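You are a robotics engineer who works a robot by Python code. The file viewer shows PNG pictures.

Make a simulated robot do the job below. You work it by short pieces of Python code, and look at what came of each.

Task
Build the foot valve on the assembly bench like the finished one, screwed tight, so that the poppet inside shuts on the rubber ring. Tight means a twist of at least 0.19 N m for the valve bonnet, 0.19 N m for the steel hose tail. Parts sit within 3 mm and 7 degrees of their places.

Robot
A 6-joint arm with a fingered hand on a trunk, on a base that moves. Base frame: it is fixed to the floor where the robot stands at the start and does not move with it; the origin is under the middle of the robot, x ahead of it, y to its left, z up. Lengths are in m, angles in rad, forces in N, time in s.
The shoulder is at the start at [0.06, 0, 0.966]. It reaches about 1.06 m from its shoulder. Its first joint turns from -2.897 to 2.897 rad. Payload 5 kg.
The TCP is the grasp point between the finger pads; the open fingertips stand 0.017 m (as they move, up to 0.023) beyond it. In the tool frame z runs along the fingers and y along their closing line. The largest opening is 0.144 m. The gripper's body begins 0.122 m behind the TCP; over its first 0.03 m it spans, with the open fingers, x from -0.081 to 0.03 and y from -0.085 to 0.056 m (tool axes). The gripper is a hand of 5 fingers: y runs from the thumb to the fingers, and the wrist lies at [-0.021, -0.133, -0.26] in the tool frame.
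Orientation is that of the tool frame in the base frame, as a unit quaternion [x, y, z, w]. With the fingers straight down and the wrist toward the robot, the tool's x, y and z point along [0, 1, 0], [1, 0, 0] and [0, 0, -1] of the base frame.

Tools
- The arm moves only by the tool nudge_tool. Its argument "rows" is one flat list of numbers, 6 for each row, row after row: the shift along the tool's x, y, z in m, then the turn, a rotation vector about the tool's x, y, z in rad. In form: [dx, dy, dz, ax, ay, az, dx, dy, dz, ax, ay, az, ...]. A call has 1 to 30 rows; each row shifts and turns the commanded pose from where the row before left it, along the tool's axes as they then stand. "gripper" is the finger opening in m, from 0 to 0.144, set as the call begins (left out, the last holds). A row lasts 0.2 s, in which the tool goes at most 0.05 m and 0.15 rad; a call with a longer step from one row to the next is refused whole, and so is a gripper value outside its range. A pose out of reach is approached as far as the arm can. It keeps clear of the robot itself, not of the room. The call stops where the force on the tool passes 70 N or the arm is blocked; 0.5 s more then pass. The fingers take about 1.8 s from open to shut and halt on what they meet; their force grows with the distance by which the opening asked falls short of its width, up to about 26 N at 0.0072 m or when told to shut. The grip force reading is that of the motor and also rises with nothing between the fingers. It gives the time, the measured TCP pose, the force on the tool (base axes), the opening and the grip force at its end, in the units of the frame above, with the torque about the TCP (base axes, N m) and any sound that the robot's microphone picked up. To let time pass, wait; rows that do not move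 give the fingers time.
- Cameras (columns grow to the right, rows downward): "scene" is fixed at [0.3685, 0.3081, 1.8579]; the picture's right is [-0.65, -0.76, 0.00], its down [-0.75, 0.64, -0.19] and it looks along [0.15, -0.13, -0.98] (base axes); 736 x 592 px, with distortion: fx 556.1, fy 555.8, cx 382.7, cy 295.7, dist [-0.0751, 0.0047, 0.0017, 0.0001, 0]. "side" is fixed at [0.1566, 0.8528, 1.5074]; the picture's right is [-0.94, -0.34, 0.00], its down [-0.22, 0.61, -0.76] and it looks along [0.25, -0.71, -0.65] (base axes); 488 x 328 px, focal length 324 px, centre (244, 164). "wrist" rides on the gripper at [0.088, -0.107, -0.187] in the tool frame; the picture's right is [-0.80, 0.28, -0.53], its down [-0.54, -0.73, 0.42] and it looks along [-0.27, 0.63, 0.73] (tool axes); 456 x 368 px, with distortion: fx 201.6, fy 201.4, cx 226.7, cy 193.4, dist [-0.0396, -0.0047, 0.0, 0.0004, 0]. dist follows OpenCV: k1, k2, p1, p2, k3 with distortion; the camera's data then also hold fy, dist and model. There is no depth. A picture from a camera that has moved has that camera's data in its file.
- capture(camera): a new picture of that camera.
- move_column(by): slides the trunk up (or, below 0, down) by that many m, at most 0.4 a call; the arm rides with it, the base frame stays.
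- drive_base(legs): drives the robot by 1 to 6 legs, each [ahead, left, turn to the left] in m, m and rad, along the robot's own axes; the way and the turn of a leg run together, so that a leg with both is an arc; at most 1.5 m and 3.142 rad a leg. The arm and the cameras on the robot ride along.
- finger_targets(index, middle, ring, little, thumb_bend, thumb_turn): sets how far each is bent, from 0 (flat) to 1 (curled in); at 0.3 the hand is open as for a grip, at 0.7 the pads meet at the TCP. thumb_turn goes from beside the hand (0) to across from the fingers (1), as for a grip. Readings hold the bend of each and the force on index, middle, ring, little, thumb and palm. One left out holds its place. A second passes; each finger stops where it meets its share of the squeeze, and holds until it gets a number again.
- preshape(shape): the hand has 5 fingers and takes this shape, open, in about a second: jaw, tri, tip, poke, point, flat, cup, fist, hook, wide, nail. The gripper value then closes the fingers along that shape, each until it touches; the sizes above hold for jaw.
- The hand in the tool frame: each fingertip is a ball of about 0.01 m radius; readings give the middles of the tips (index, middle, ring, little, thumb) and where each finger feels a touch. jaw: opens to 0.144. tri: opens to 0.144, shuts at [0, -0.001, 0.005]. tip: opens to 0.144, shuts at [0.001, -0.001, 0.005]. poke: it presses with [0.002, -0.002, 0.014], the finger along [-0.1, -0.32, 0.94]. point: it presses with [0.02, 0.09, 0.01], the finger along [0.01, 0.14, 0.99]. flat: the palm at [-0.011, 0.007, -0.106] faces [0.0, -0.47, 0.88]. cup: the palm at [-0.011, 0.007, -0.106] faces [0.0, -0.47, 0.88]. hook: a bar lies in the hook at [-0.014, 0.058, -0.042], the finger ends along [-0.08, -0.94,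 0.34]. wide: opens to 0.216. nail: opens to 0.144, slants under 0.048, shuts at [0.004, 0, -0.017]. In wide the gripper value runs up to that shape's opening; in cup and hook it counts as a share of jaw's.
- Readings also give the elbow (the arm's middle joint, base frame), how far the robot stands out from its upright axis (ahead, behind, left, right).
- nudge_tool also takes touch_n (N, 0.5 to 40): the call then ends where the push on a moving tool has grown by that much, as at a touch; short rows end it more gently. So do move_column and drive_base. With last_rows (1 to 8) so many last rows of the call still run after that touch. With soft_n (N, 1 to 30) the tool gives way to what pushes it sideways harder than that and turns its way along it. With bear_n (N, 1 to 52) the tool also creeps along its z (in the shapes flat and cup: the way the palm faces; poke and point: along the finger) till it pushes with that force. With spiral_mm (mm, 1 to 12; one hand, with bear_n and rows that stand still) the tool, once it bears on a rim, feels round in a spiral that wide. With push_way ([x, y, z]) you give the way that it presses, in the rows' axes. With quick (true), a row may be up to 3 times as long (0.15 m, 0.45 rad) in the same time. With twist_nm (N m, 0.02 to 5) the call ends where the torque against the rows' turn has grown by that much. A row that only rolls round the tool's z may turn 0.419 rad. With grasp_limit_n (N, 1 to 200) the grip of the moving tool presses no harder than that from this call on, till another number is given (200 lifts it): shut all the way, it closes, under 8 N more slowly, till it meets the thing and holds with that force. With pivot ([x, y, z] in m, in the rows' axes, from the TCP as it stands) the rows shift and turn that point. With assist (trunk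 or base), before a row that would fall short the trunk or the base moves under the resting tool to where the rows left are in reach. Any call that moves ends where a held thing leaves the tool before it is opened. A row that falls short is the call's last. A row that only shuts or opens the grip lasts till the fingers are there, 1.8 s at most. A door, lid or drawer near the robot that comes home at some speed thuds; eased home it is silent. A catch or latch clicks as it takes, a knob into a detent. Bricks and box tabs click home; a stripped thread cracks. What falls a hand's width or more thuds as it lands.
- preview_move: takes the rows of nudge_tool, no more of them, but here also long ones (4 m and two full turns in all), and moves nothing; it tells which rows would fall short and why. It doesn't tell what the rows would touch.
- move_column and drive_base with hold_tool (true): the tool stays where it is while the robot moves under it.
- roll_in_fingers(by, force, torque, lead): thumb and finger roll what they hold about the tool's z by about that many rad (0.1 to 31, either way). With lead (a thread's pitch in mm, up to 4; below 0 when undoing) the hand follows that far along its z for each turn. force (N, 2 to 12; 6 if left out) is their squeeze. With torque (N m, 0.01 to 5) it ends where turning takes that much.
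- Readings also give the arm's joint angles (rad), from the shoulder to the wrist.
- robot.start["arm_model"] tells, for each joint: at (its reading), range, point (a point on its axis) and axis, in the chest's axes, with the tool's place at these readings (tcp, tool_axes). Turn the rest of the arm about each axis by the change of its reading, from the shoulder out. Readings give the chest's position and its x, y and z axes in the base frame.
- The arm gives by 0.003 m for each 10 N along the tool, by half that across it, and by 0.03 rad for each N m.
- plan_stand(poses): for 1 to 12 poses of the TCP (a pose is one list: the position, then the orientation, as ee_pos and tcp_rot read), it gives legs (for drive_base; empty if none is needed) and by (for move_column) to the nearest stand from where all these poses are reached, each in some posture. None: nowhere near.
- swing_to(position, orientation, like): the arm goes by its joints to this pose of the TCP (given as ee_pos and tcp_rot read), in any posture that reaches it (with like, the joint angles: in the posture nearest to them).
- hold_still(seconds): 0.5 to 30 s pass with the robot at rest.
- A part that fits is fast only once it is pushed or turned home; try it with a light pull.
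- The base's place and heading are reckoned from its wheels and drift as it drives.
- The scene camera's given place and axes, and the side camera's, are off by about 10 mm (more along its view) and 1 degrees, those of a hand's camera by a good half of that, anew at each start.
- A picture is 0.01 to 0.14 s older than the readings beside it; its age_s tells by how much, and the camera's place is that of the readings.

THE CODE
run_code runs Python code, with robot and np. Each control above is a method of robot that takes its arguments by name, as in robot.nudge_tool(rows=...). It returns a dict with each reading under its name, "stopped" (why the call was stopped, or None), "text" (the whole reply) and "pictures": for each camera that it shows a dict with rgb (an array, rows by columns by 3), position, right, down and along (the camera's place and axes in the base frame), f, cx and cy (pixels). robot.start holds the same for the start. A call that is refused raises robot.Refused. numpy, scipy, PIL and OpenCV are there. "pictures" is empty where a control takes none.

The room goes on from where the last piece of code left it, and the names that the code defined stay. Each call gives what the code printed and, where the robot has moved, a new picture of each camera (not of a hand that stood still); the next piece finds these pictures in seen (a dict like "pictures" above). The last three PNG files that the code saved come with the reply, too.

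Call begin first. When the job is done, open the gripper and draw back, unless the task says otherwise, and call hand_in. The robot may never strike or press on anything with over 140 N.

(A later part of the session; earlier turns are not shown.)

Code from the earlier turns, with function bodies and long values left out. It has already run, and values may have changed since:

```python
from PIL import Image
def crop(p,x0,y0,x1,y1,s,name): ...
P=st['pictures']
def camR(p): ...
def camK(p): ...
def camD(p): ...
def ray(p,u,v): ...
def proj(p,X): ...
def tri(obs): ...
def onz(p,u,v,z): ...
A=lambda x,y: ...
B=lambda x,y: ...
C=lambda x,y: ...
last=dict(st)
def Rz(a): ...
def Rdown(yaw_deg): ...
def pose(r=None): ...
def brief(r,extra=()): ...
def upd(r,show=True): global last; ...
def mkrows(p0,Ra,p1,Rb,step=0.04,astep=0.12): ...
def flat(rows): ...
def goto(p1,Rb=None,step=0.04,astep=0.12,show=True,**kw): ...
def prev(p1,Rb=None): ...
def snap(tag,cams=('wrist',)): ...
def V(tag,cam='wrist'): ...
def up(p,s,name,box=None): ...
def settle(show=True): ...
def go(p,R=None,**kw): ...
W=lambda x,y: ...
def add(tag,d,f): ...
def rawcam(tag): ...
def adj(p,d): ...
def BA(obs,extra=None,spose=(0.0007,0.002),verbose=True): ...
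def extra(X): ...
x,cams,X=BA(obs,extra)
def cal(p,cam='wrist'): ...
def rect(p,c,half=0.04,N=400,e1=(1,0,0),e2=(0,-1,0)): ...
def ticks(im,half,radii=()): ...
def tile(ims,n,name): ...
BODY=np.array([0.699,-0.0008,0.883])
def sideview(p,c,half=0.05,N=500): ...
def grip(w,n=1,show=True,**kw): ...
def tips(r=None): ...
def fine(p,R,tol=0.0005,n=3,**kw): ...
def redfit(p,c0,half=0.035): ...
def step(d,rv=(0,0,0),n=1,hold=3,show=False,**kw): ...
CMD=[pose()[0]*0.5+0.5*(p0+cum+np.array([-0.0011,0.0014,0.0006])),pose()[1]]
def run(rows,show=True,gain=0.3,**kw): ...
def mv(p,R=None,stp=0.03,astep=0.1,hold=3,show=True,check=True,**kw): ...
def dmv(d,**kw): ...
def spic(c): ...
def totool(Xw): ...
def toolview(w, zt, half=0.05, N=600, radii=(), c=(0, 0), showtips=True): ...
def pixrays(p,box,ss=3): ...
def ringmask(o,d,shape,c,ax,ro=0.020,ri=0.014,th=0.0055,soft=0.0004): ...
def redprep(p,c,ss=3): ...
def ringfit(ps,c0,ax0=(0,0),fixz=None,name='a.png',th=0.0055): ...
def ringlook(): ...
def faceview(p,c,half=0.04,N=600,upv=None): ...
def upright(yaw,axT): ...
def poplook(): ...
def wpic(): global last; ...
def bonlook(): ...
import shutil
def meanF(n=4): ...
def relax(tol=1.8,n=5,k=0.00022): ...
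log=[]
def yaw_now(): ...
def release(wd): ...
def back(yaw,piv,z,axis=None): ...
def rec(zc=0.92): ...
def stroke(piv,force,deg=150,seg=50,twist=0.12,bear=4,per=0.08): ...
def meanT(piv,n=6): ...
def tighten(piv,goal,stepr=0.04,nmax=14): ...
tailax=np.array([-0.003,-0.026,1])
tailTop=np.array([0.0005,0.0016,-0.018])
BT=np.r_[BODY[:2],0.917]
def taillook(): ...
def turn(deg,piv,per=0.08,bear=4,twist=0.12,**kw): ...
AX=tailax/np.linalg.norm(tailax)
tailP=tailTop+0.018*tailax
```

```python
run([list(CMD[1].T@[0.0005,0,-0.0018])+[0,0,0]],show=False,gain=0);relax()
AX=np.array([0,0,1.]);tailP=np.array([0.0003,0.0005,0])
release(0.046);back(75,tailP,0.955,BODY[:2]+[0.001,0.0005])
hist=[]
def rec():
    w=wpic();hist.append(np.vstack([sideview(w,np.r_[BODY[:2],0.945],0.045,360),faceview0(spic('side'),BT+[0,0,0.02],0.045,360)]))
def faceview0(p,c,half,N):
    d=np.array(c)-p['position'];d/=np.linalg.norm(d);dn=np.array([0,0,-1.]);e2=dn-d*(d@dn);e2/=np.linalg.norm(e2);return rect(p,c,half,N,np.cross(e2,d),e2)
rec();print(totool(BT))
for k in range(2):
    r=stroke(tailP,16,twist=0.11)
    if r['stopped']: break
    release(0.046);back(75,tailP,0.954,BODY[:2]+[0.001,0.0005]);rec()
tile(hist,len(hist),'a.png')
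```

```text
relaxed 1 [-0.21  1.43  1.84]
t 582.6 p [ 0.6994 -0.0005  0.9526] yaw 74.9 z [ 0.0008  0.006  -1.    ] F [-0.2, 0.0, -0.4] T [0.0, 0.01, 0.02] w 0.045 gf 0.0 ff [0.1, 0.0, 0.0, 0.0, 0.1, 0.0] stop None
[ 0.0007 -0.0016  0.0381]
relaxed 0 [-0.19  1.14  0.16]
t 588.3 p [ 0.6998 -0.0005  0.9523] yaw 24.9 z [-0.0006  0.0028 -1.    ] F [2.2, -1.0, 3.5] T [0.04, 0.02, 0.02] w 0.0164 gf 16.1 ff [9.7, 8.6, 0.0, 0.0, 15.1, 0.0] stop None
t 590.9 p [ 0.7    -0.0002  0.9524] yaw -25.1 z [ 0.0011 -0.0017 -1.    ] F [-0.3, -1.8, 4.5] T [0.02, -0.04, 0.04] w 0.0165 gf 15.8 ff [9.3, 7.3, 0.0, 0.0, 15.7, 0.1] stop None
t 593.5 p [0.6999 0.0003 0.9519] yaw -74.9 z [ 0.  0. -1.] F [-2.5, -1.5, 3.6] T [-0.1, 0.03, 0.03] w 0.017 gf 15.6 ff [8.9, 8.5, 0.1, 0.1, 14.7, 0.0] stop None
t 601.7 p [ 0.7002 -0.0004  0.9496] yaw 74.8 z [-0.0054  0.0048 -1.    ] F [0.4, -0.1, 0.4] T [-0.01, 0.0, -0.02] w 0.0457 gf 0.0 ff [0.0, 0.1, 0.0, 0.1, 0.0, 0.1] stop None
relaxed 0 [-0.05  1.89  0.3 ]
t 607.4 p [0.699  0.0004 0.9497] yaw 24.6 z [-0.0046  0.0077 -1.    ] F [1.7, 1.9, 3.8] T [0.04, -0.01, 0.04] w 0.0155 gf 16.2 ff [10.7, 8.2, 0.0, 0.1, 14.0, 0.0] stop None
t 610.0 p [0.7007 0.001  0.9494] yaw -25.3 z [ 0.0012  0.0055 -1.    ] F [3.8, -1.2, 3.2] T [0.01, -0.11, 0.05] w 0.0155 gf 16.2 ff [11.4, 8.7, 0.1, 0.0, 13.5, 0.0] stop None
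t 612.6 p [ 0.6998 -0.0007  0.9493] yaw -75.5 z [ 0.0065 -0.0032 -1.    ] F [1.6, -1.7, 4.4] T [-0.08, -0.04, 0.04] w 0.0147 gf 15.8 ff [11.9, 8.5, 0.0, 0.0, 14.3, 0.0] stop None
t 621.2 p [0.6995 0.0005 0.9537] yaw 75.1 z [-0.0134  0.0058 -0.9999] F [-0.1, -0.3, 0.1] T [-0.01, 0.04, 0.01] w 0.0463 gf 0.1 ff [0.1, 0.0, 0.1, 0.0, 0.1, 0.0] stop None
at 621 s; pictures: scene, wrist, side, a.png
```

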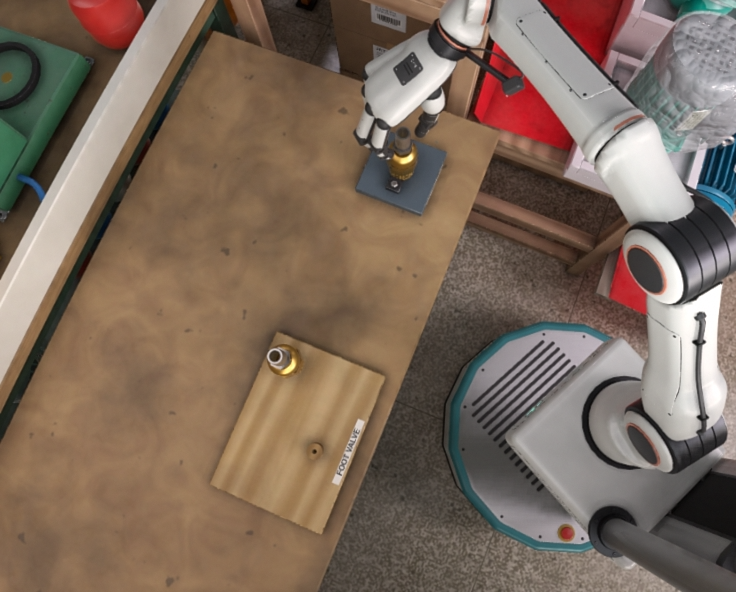

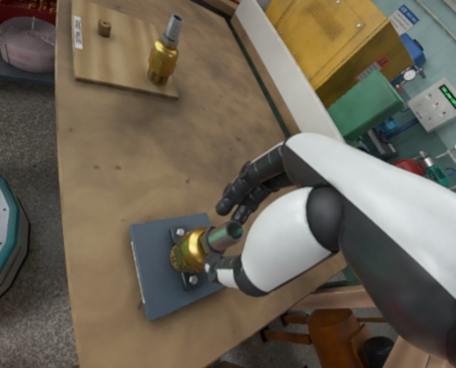

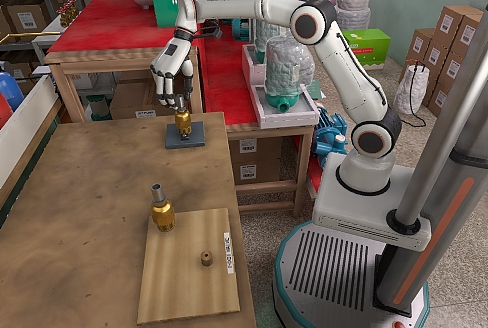

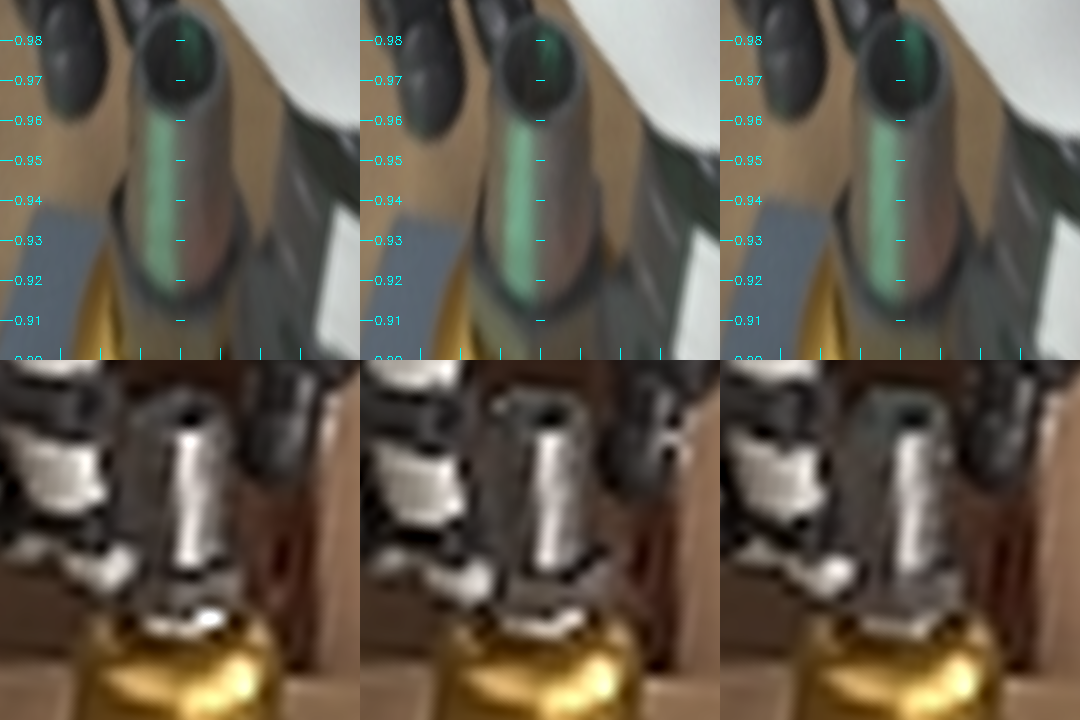

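```python
for k in range(4):
    r=stroke(tailP,16,twist=0.11)
    if r['stopped']: print(r['text']);break
    release(0.046);back(75,tailP,0.953,BODY[:2]+[0.001,0.0005]);rec()
tile(hist[-5:],5,'a.png')
```

```text
relaxed 0 [-0.1  -0.22  0.02]
t 626.8 p [0.7    0.0006 0.9518] yaw 24.9 z [-0.0057  0.006  -1.    ] F [1.7, -1.5, 3.5] T [0.04, -0.09, 0.02] w 0.0156 gf 16.1 ff [8.2, 11.9, 0.1, 0.0, 15.1, 0.2] stop None
t 629.5 p [0.7003 0.0005 0.9515] yaw -25.0 z [-0.0038  0.0023 -1.    ] F [3.0, -3.0, 4.0] T [-0.04, -0.09, 0.01] w 0.0156 gf 15.7 ff [9.6, 11.2, 0.1, 0.0, 14.2, 0.0] stop None
relaxed 2 [ 1.3  -1.9   4.71]
t 635.6 p [ 0.7001 -0.0011  0.9518] yaw -75.1 z [-0.0067  0.0052 -1.    ] F [1.1, -0.2, 2.6] T [-0.07, -0.01, 0.0] w 0.0154 gf 15.9 ff [11.0, 11.7, 0.0, 0.0, 15.3, 0.0] stop None
t 643.8 p [0.6997 0.0005 0.9495] yaw 75.2 z [-0.0082 -0.001  -1.    ] F [0.3, 0.5, -0.4] T [-0.04, -0.01, 0.03] w 0.0448 gf 0.1 ff [0.0, 0.0, 0.0, 0.0, 0.0, 0.0] stop None
relaxed 0 [-0.41  0.36  1.2 ]
t 649.3 p [0.6992 0.0009 0.949 ] yaw 25.2 z [-0.0051  0.0032 -1.    ] F [1.0, -0.1, 2.6] T [0.01, 0.02, 0.02] w 0.0133 gf 16.2 ff [11.5, 8.0, 0.0, 0.0, 17.1, 0.0] stop None
t 651.9 p [0.7001 0.0009 0.9491] yaw -24.9 z [-0.0028  0.0006 -1.    ] F [1.5, -0.4, 3.7] T [0.06, 0.0, 0.01] w 0.0133 gf 15.8 ff [13.6, 7.9, 0.0, 0.0, 15.8, 0.0] stop None
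t 654.5 p [0.7006 0.0007 0.9486] yaw -74.9 z [ 0.0028 -0.0057 -1.    ] F [1.8, -1.6, 5.1] T [-0.07, -0.01, 0.04] w 0.014 gf 16.0 ff [14.2, 9.0, 0.0, 0.0, 15.6, 0.0] stop None
t 663.0 p [0.6996 0.0006 0.9503] yaw 74.9 z [-0.0037  0.0025 -1.    ] F [-0.7, -0.6, 0.1] T [0.04, 0.01, -0.04] w 0.0468 gf 0.0 ff [0.0, 0.0, 0.0, 0.0, 0.0, 0.1] stop None
relaxed 0 [-1.69  1.1   0.1 ]
t 669.0 p [ 0.6993 -0.0006  0.9488] yaw 24.8 z [-0.0034  0.0022 -1.    ] F [-1.6, 1.0, 4.7] T [0.03, 0.02, 0.06] w 0.0167 gf 16.1 ff [10.2, 7.6, 0.0, 0.0, 15.9, 0.0] stop None
t 671.6 p [ 0.6985 -0.0001  0.949 ] yaw -25.2 z [-0.0032  0.0051 -1.    ] F [2.0, 0.6, 3.3] T [0.03, -0.03, 0.02] w 0.0156 gf 16.4 ff [14.9, 9.2, 0.1, 0.0, 14.7, 0.0] stop None
t 674.2 p [0.7008 0.001  0.9488] yaw -75.1 z [ 0.0034  0.0045 -1.    ] F [4.6, 0.2, 4.7] T [-0.04, -0.07, 0.03] w 0.0164 gf 15.9 ff [14.7, 7.7, 0.0, 0.1, 14.4, 0.0] stop None
relaxed 1 [ 1.51 -0.25  3.55]
t 684.8 p [ 0.6982 -0.0012  0.9494] yaw 74.9 z [-0.0097  0.0033 -0.9999] F [-0.1, -0.5, 0.7] T [0.03, 0.02, -0.04] w 0.0473 gf 0.0 ff [0.0, 0.0, 0.0, 0.1, 0.0, 0.0] stop None
relaxed 0 [-0.67  1.97 -0.01]
t 691.2 p [0.6971 0.0007 0.9472] yaw 24.8 z [-0.0095  0.0037 -0.9999] F [0.2, 6.7, 3.1] T [0.09, -0.1, 0.06] w 0.0165 gf 15.9 ff [12.7, 8.9, 0.0, 0.0, 13.4, 0.1] stop None
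relaxed 2 [-0.64  1.49  2.72]
t 697.2 p [0.6987 0.0026 0.9486] yaw -24.9 z [ 0.0028 -0.0006 -1.    ] F [6.9, 2.8, 2.4] T [0.04, -0.09, 0.05] w 0.0155 gf 16.5 ff [13.4, 11.0, 0.0, 0.0, 13.0, 0.1] stop None
relaxed 2 [1.46 1.23 3.82]
t 703.2 p [0.7019 0.0019 0.9483] yaw -75.3 z [ 0.001  -0.0079 -1.    ] F [6.2, -1.0, 3.4] T [-0.07, -0.01, 0.04] w 0.014 gf 15.9 ff [10.3, 8.2, 0.1, 0.0, 12.8, 0.0] stop None
relaxed 2 [ 2.47 -1.48  4.5 ]
t 715.7 p [0.6961 0.0002 0.9506] yaw 75.2 z [-0.0109  0.0095 -0.9999] F [-0.3, 1.0, -0.6] T [0.03, 0.03, -0.02] w 0.046 gf 0.1 ff [0.0, 0.0, 0.0, 0.1, 0.0, 0.0] stop None
at 716 s; pictures: scene, wrist, side, a.png
```

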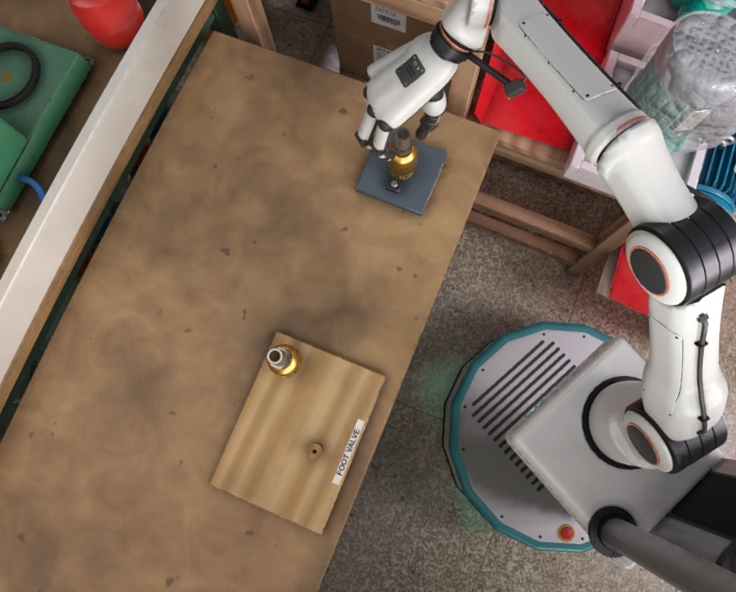

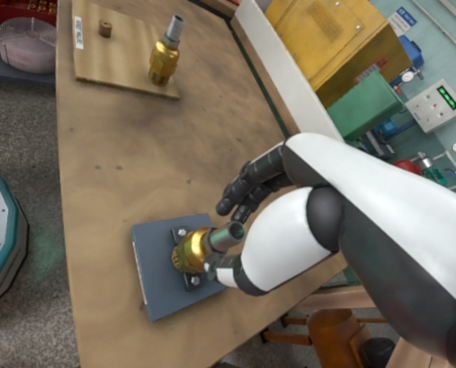

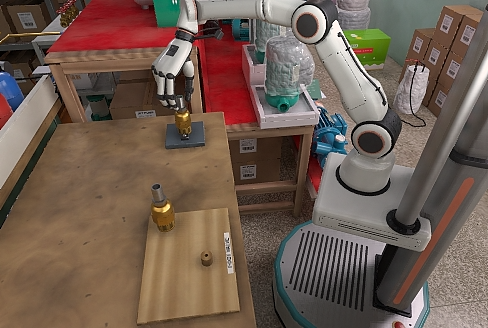

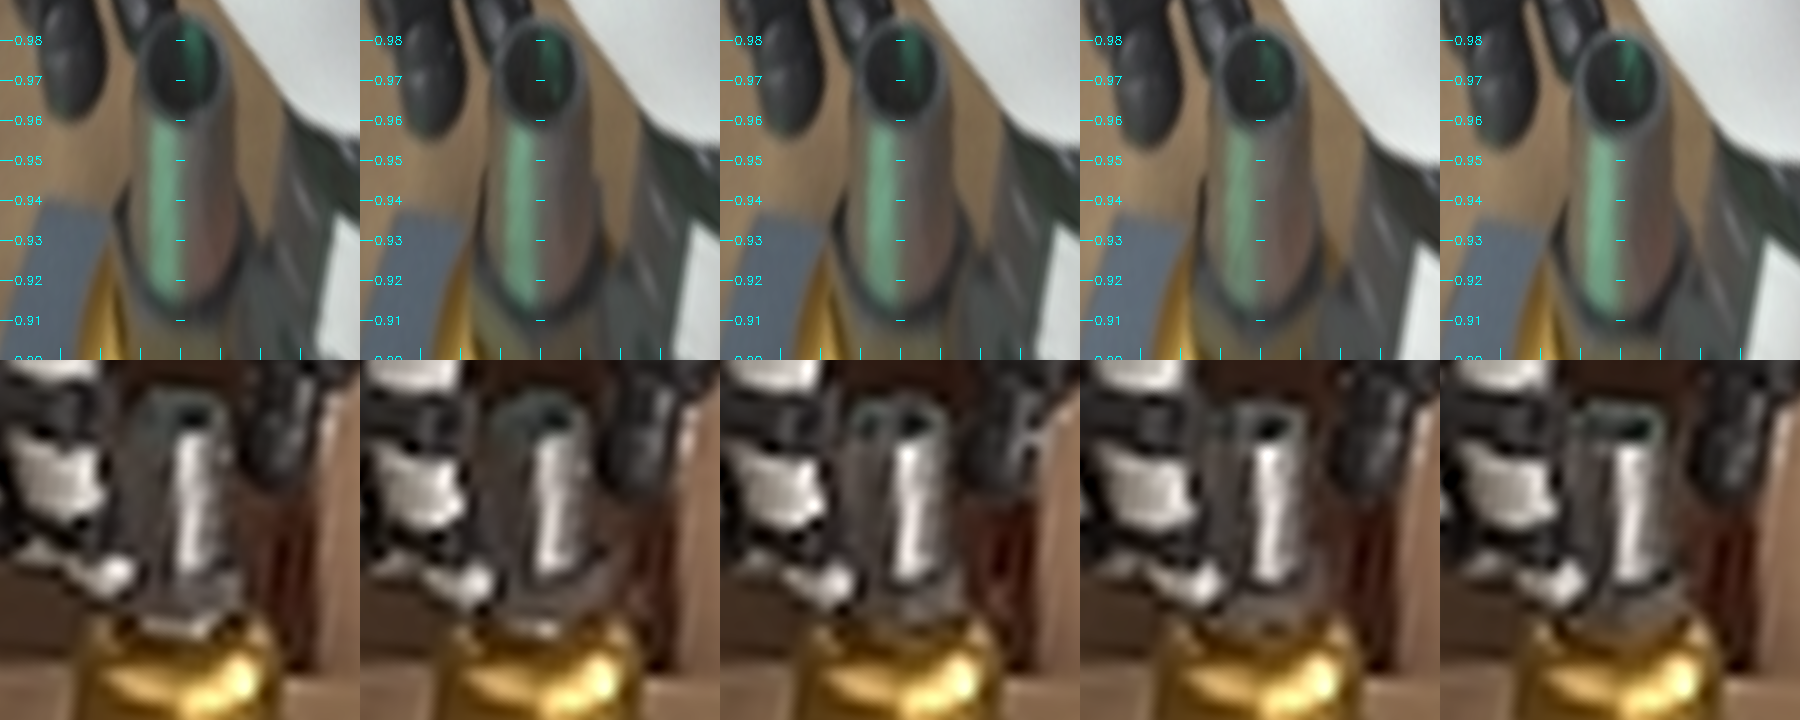

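```python
def recentre(piv,z,yaw):
    w=wpic();q,Q=pose();e=np.r_[BODY[:2],z]-(q+Q@np.r_[piv[:2],0])
    if np.linalg.norm(e[:2])>0.0012: dmv(np.r_[e[:2],0],show=False)
for k in range(3):
    recentre(tailP,0.951,75)
    r=stroke(tailP,20,twist=0.11,per=0.06)
    if r['stopped']: print(r['text']);break
    release(0.046);back(75,tailP,0.952,BODY[:2]+[0.001,0.0005]);rec()
tile(hist[-4:],4,'a.png')
```

```text
relaxed 0 [ 0.55 -1.02 -0.03]
t 723.3 p [ 0.6985 -0.0023  0.9472] yaw 50.8 z [-0.0137  0.0091 -0.9999] F [1.2, -2.2, 0.2] T [0.01, -0.05, 0.12] w 0.0188 gf 19.9 ff [10.4, 11.5, 0.0, 0.1, 18.2, 0.1] stop stopped in row 8: the torque grew by the amount asked; the commanded pose is now the measured one
clock: 723.3
ee_pos: [0.6985, -0.0023, 0.9472]
tcp_rot: [0.335, 0.942, 0.002, -0.008]
contact_force: [1.2, -2.2, 0.2]
wrist_torque: [0.01, -0.05, 0.12]
grip_width: 0.0188
gripper_force: 19.9
shape: tri
bend: [0.67, 0.66, 1.0, 1.0, 0.65, 1.0]
finger forces: [10.4, 11.5, 0.0, 0.1, 18.2, 0.1]
fingertips: [[0.0141, 0.0166, 0.0054], [-0.0122, 0.0176, 0.0045], [-0.0355, -0.0065, -0.0931], [-0.0516, -0.0077, -0.1002], [-0.0019, -0.0192, 0.003]]
touch: [[0.0084, 0.0115, 0.0043], [-0.0085, 0.0125, 0.005], -, -, [-0.0016, -0.0112, 0.0031]]
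joint angles: [0.208, 0.414, 0.0, 1.407, 0.29, 1.295, -1.691]
elbow: [0.2298, -0.0367, 1.2726]
joints allow a turn about the tool's z of: [2.967, -1.047]
trunk travel left (down, up): [-0.375, 0.215]
robot x, y, heading: [0.0002, 0.0013, 0.007]
stands out: [0.789, 0.319, 0.319, 0.319]
chest position: [0.0018, -0.0001, 0.967]
chest axes: [[1.0, 0.0, -0.0013], [0.0, 1.0, -0.0001], [0.0013, 0.0001, 1.0]]
stops so far: 1, the hardest at 74 N
stopped in row 8: the torque grew by the amount asked; the commanded pose is now the measured one
at 723 s; pictures: scene, wrist, side, a.png
```

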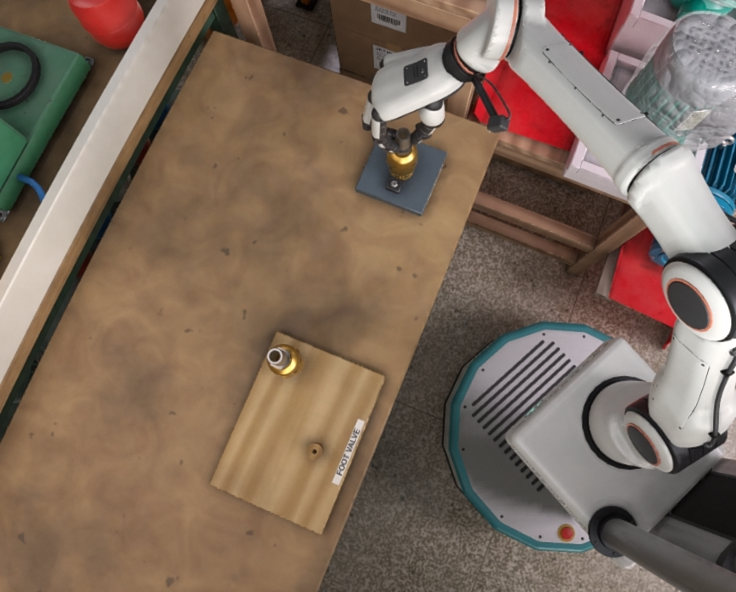

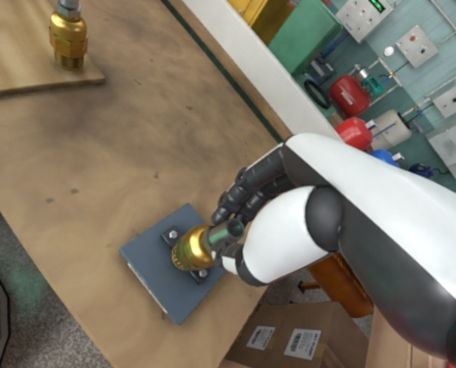

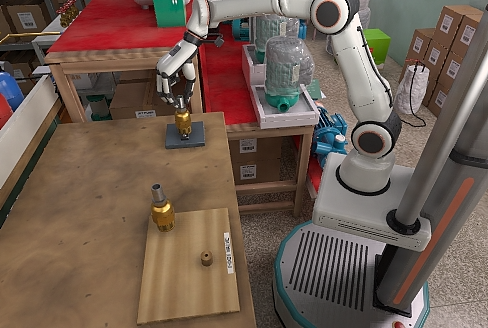

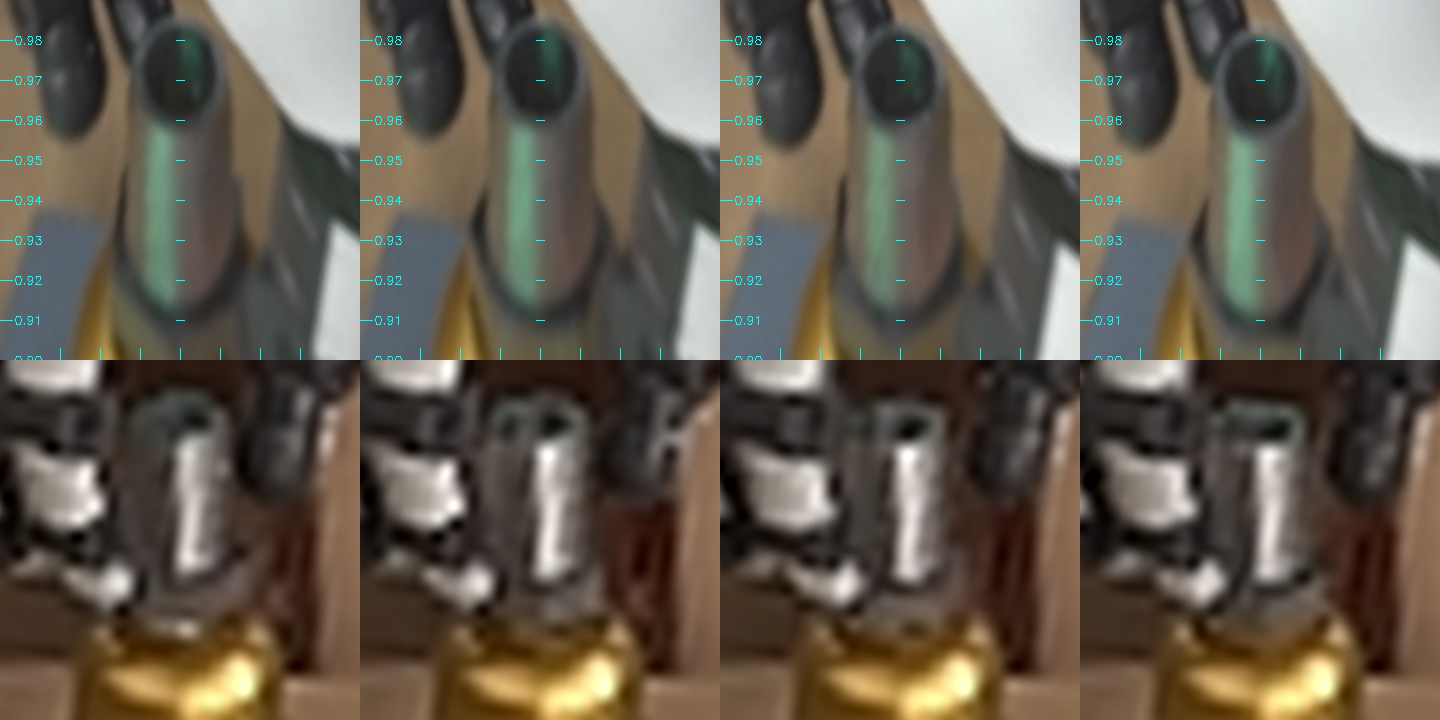

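```python
run([[0]*6]*3,gripper=0.0,grasp_limit_n=26)
print(meanT(tailP))
tighten(tailP,0.29,nmax=12)
print(tips()[[0,1,4]],last.get('touch'))
```

```text
t 724.6 p [ 0.6987 -0.0023  0.9473] yaw 51.1 z [-0.0131  0.011  -0.9999] F [-1.7, -1.3, 3.6] T [0.06, 0.02, 0.14] w 0.0174 gf 25.9 ff [14.9, 10.4, 0.0, 0.0, 22.9, 0.0] stop None
(np.float64(0.18938144149305247), array([-1.35  , -2.    ,  3.7833]))
yaw 48.9 Tz 0.207 [-0.1667 -1.0833  4.1833] [19.9, 14.9, 0.1, 0.0, 24.8, 0.0] None
yaw 46.7 Tz 0.226 [-1.8167  0.1833  3.6833] [19.7, 12.8, 0.0, 0.0, 24.5, 0.0] None
yaw 44.1 Tz 0.268 [0.  0.3 4. ] [19.6, 13.8, 0.0, 0.0, 24.1, 0.1] None
yaw 42.4 Tz 0.286 [1.7333 0.9333 2.6667] [20.2, 14.7, 0.0, 0.1, 22.4, 0.0] None
yaw 39.8 Tz 0.298 [0.05   1.1333 3.75  ] [20.3, 13.8, 0.1, 0.0, 23.1, 0.0] None
[[ 0.0125  0.0172  0.0056]
 [-0.0129  0.0166  0.0045]
 [ 0.0007 -0.0192  0.0024]] [[0.0077, 0.0119, 0.0054], [-0.0069, 0.0118, 0.0082], None, None, [-0.0002, -0.0106, 0.0031]]
at 739 s; pictures: scene, wrist, side
```

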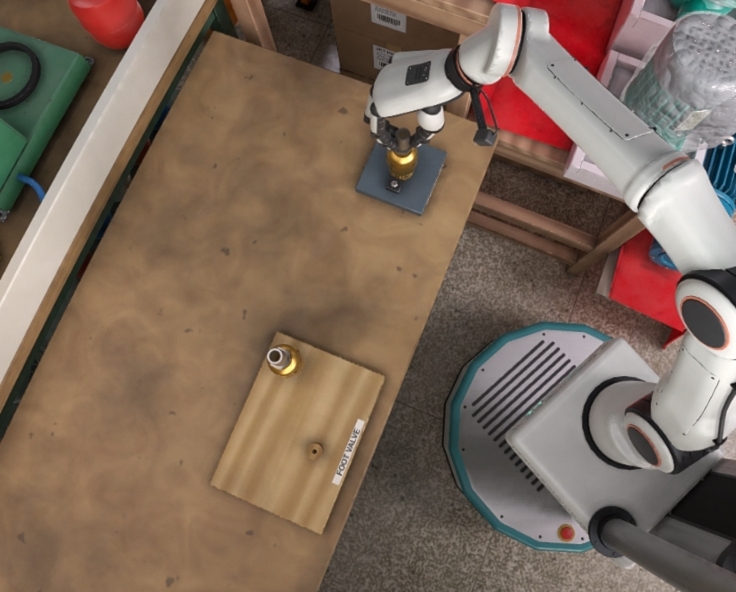

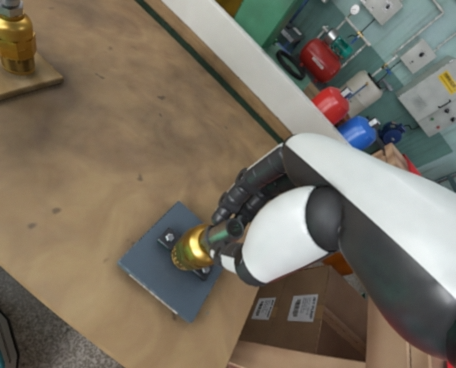

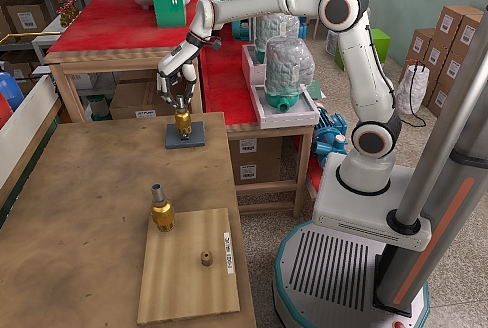

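```python
release(0.05);brief(last)
dmv([0,0,0.08],stp=0.01)
mv([0.58,0.06,1.03],Rdown(-20))
mv([0.55,0.085,1.0],Rdown(-50))
mv([0.55,0.085,0.84],Rdown(-50),stp=0.02);w5=wpic()
tile([sideview(w5,np.r_[BODY[:2],0.9],0.085,800),sideview(cams['v2'],np.r_[X['fin'][:2],0.9-0.0064],0.085,800)],2,'a.png')
sc=spic('scene')
tile([ticks(rect(sc,np.r_[BODY[:2],0.9665],0.04,500),0.04,(0.0118,)),ticks(rect(sc,X['fin'],0.04,500),0.04,(0.0118,))],2,'b.png')
```

```text
t 741.9 p [ 0.6984 -0.0023  0.9484] yaw 39.3 z [-0.0163  0.0077 -0.9998] F [-0.3, -0.5, -0.3] T [-0.01, -0.02, 0.05] w 0.0511 gf 0.1 ff [0.1, 0.1, 0.1, 0.1, 0.0, 0.0] stop None
t 744.5 p [ 0.6989 -0.0004  1.0297] yaw 39.3 z [-0.0163  0.0077 -0.9998] F [0.0, -1.2, 0.4] T [0.01, 0.03, -0.03] w 0.0511 gf 0.0 ff [0.1, 0.1, 0.0, 0.0, 0.1, 0.0] stop None
t 747.4 p [0.5802 0.0592 1.0318] yaw -20.2 z [ 0.0067 -0.0026 -1.    ] F [0.0, 0.5, -1.4] T [0.01, 0.01, -0.02] w 0.0511 gf 0.0 ff [0.1, 0.0, 0.1, 0.0, 0.1, 0.0] stop None
t 749.9 p [0.5505 0.0866 0.9991] yaw -50.2 z [-0.0026  0.0012 -1.    ] F [0.0, 0.2, -0.3] T [-0.01, 0.02, 0.0] w 0.0511 gf 0.2 ff [0.0, 0.0, 0.0, 0.0, 0.0, 0.0] stop None
t 752.2 p [0.5481 0.0849 0.8389] yaw -50.2 z [-0.0026  0.0012 -1.    ] F [-0.2, -0.6, -0.8] T [-0.01, -0.01, 0.0] w 0.0511 gf 0.1 ff [0.0, 0.0, 0.0, 0.0, 0.1, 0.1] stop None
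at 752 s; pictures: scene, wrist, side, a.png, b.png
```

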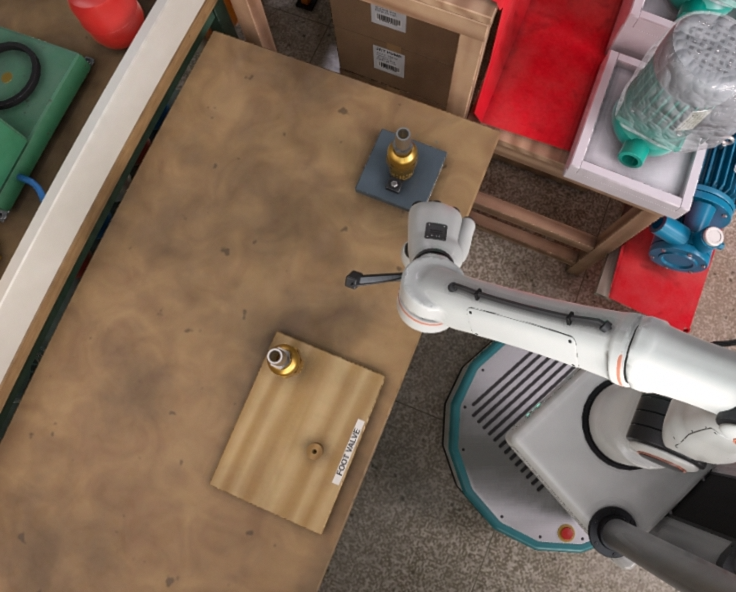

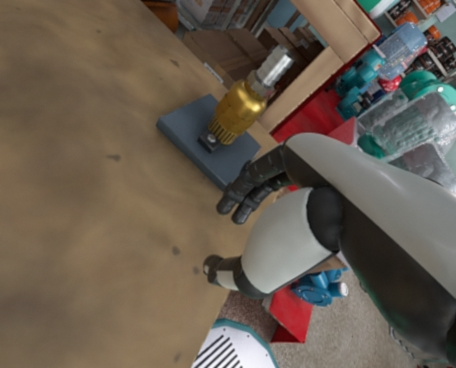

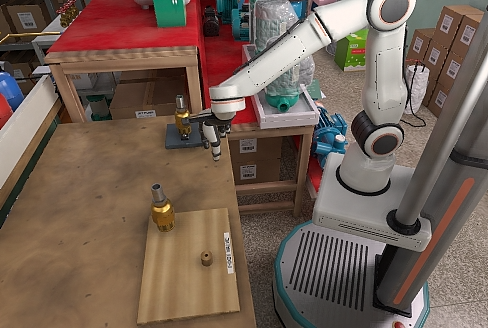

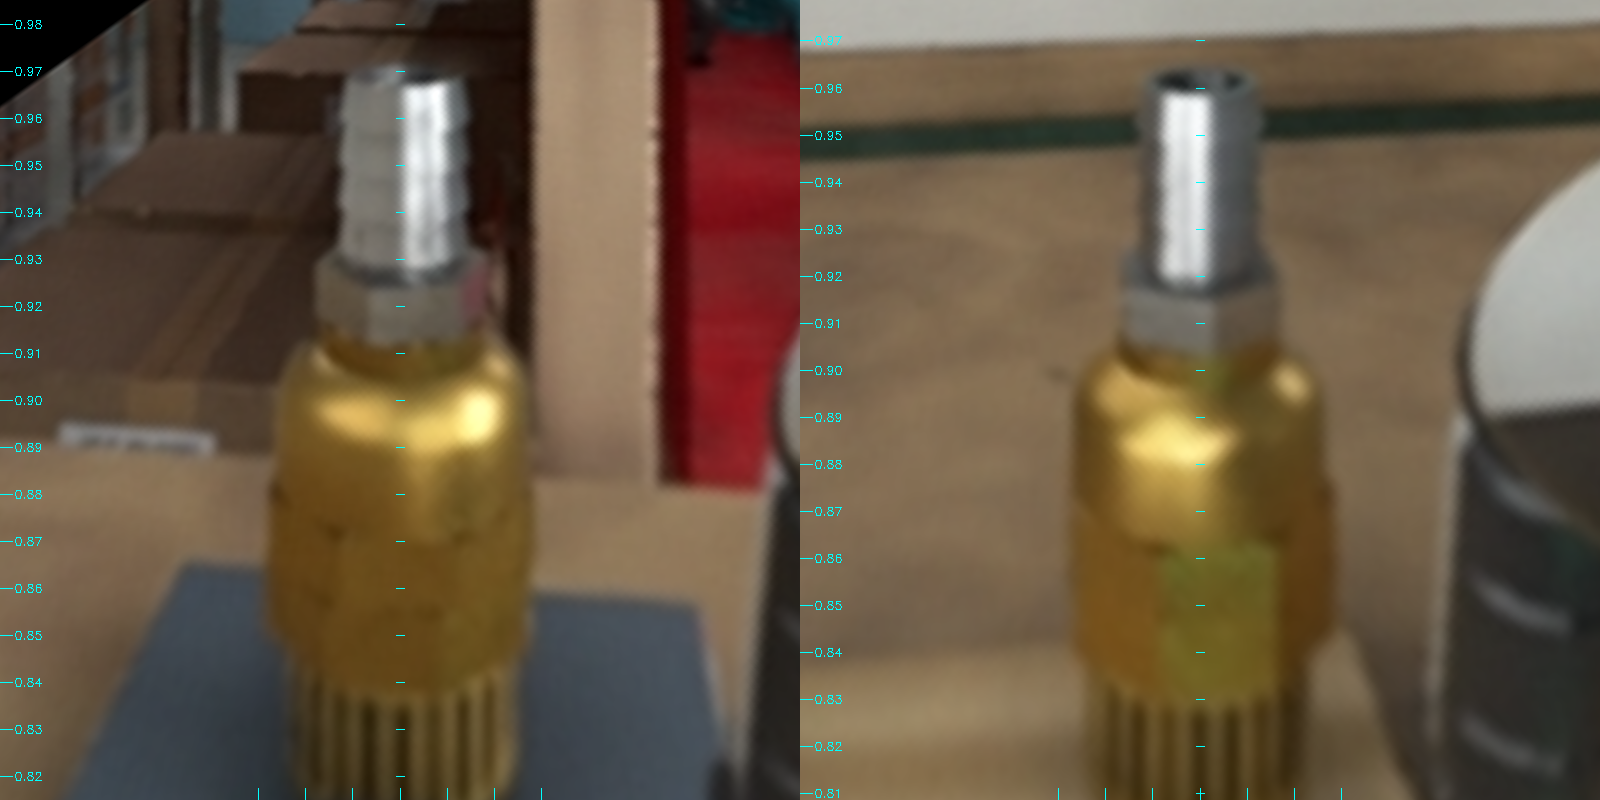

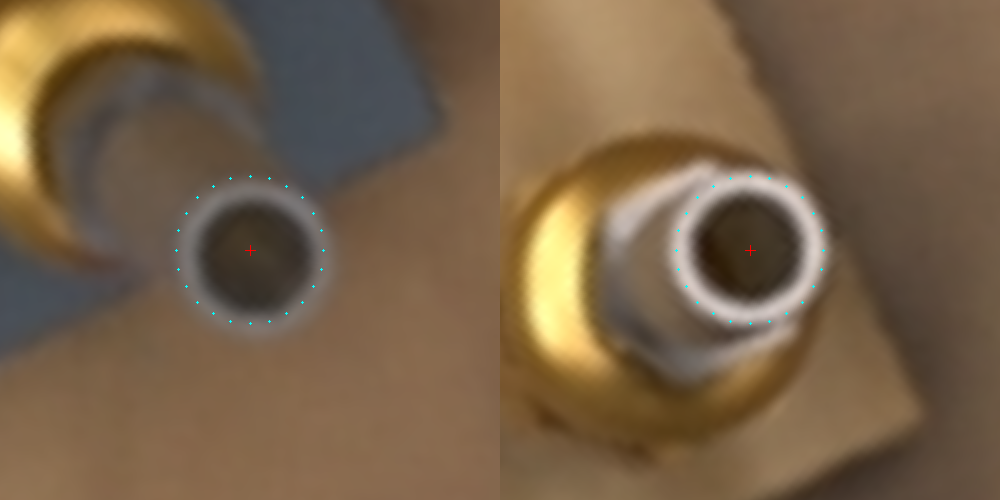

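```python
mv([0.55,0.085,1.05],Rdown(-50))
mv([0.42,0.14,1.10],Rdown(0))
upd(robot.preshape(shape='jaw'),False)
run([[0]*6]*3,gripper=0.144,grasp_limit_n=200)
upd(robot.hold_still(seconds=2))
a=spic('side')
print(np.round(proj(spic('scene'),X['fin']),1))
tile([np.array(Image.fromarray(p['rgb']).crop((120,80,260,328)).resize((560,992),Image.BICUBIC)) for p in(P['side'],a)],2,'a.png')
```

```text
t 754.5 p [0.55   0.0885 1.0502] yaw -49.7 z [ 0.0007 -0.0019 -1.    ] F [-0.1, -0.5, -0.8] T [-0.03, 0.0, 0.0] w 0.0511 gf 0.0 ff [0.0, 0.0, 0.0, 0.1, 0.1, 0.1] stop None
t 757.0 p [0.42   0.1413 1.1003] yaw 0.0 z [ 0.     -0.0028 -1.    ] F [0.1, 0.8, 0.8] T [0.0, 0.04, 0.03] w 0.0511 gf 0.0 ff [0.0, 0.0, 0.1, 0.0, 0.0, 0.0] stop None
t 758.7 p [0.4201 0.1411 1.1004] yaw 0.0 z [ 0.     -0.0028 -1.    ] F [0.0, 0.1, -0.1] T [-0.01, -0.01, 0.01] w 0.1371 gf 0.0 ff [0.1, 0.1, 0.1, 0.1, 0.2, 0.1] stop None
t 760.8 p [0.4201 0.1411 1.1004] yaw 0.0 z [ 0.     -0.0028 -1.    ] F [0.2, -0.6, 0.0] T [0.01, 0.0, 0.0] w 0.1371 gf 0.1 ff [0.0, 0.1, 0.0, 0.0, 0.0, 0.0] stop None
[[274.3 355.4]]
at 761 s; pictures: scene, wrist, side, a.png
```

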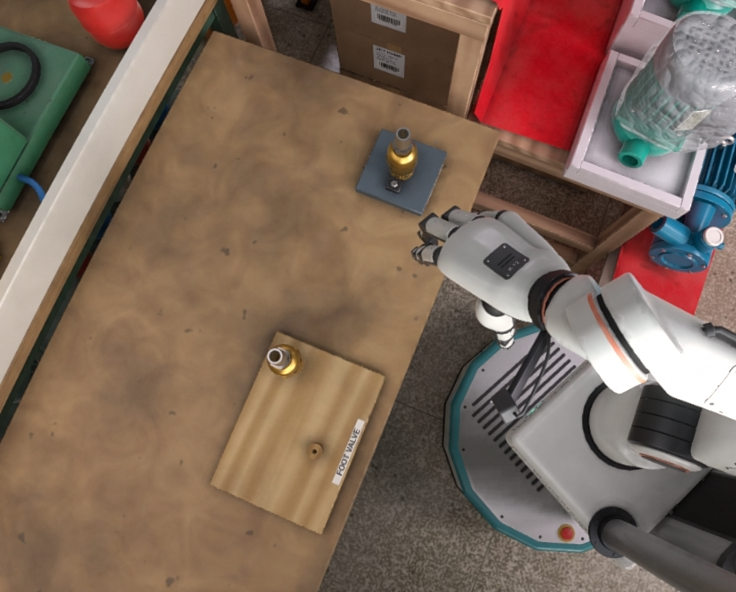

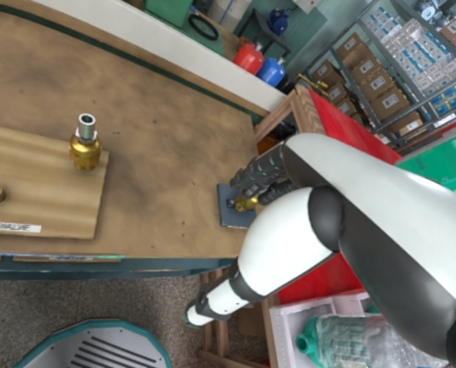

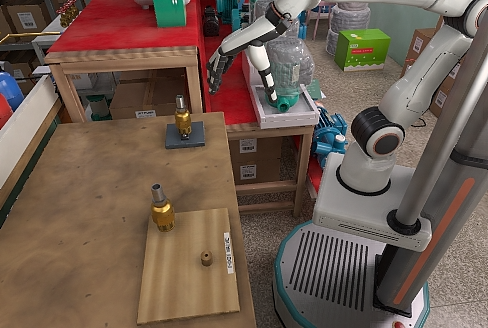

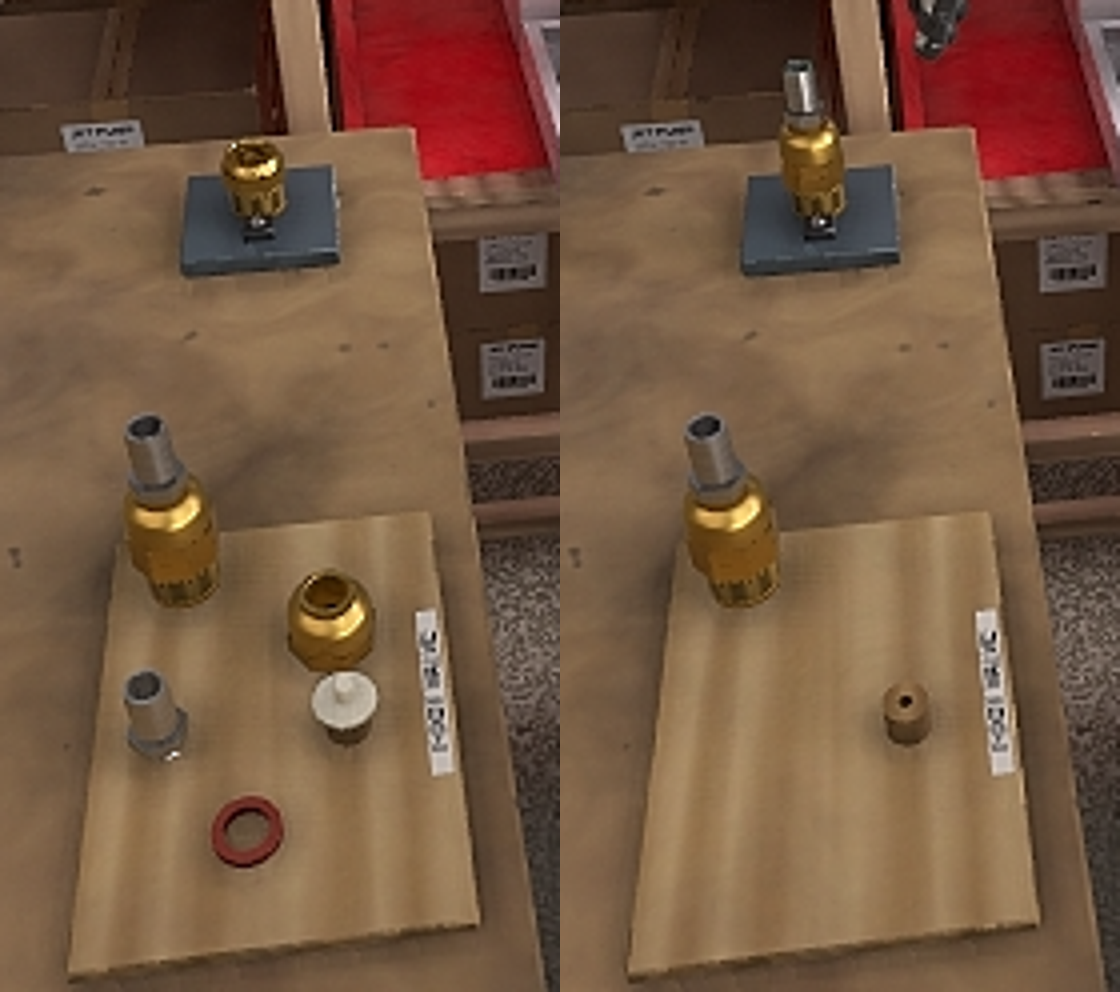

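Request:
hand_in()

```text
Handed in.
```

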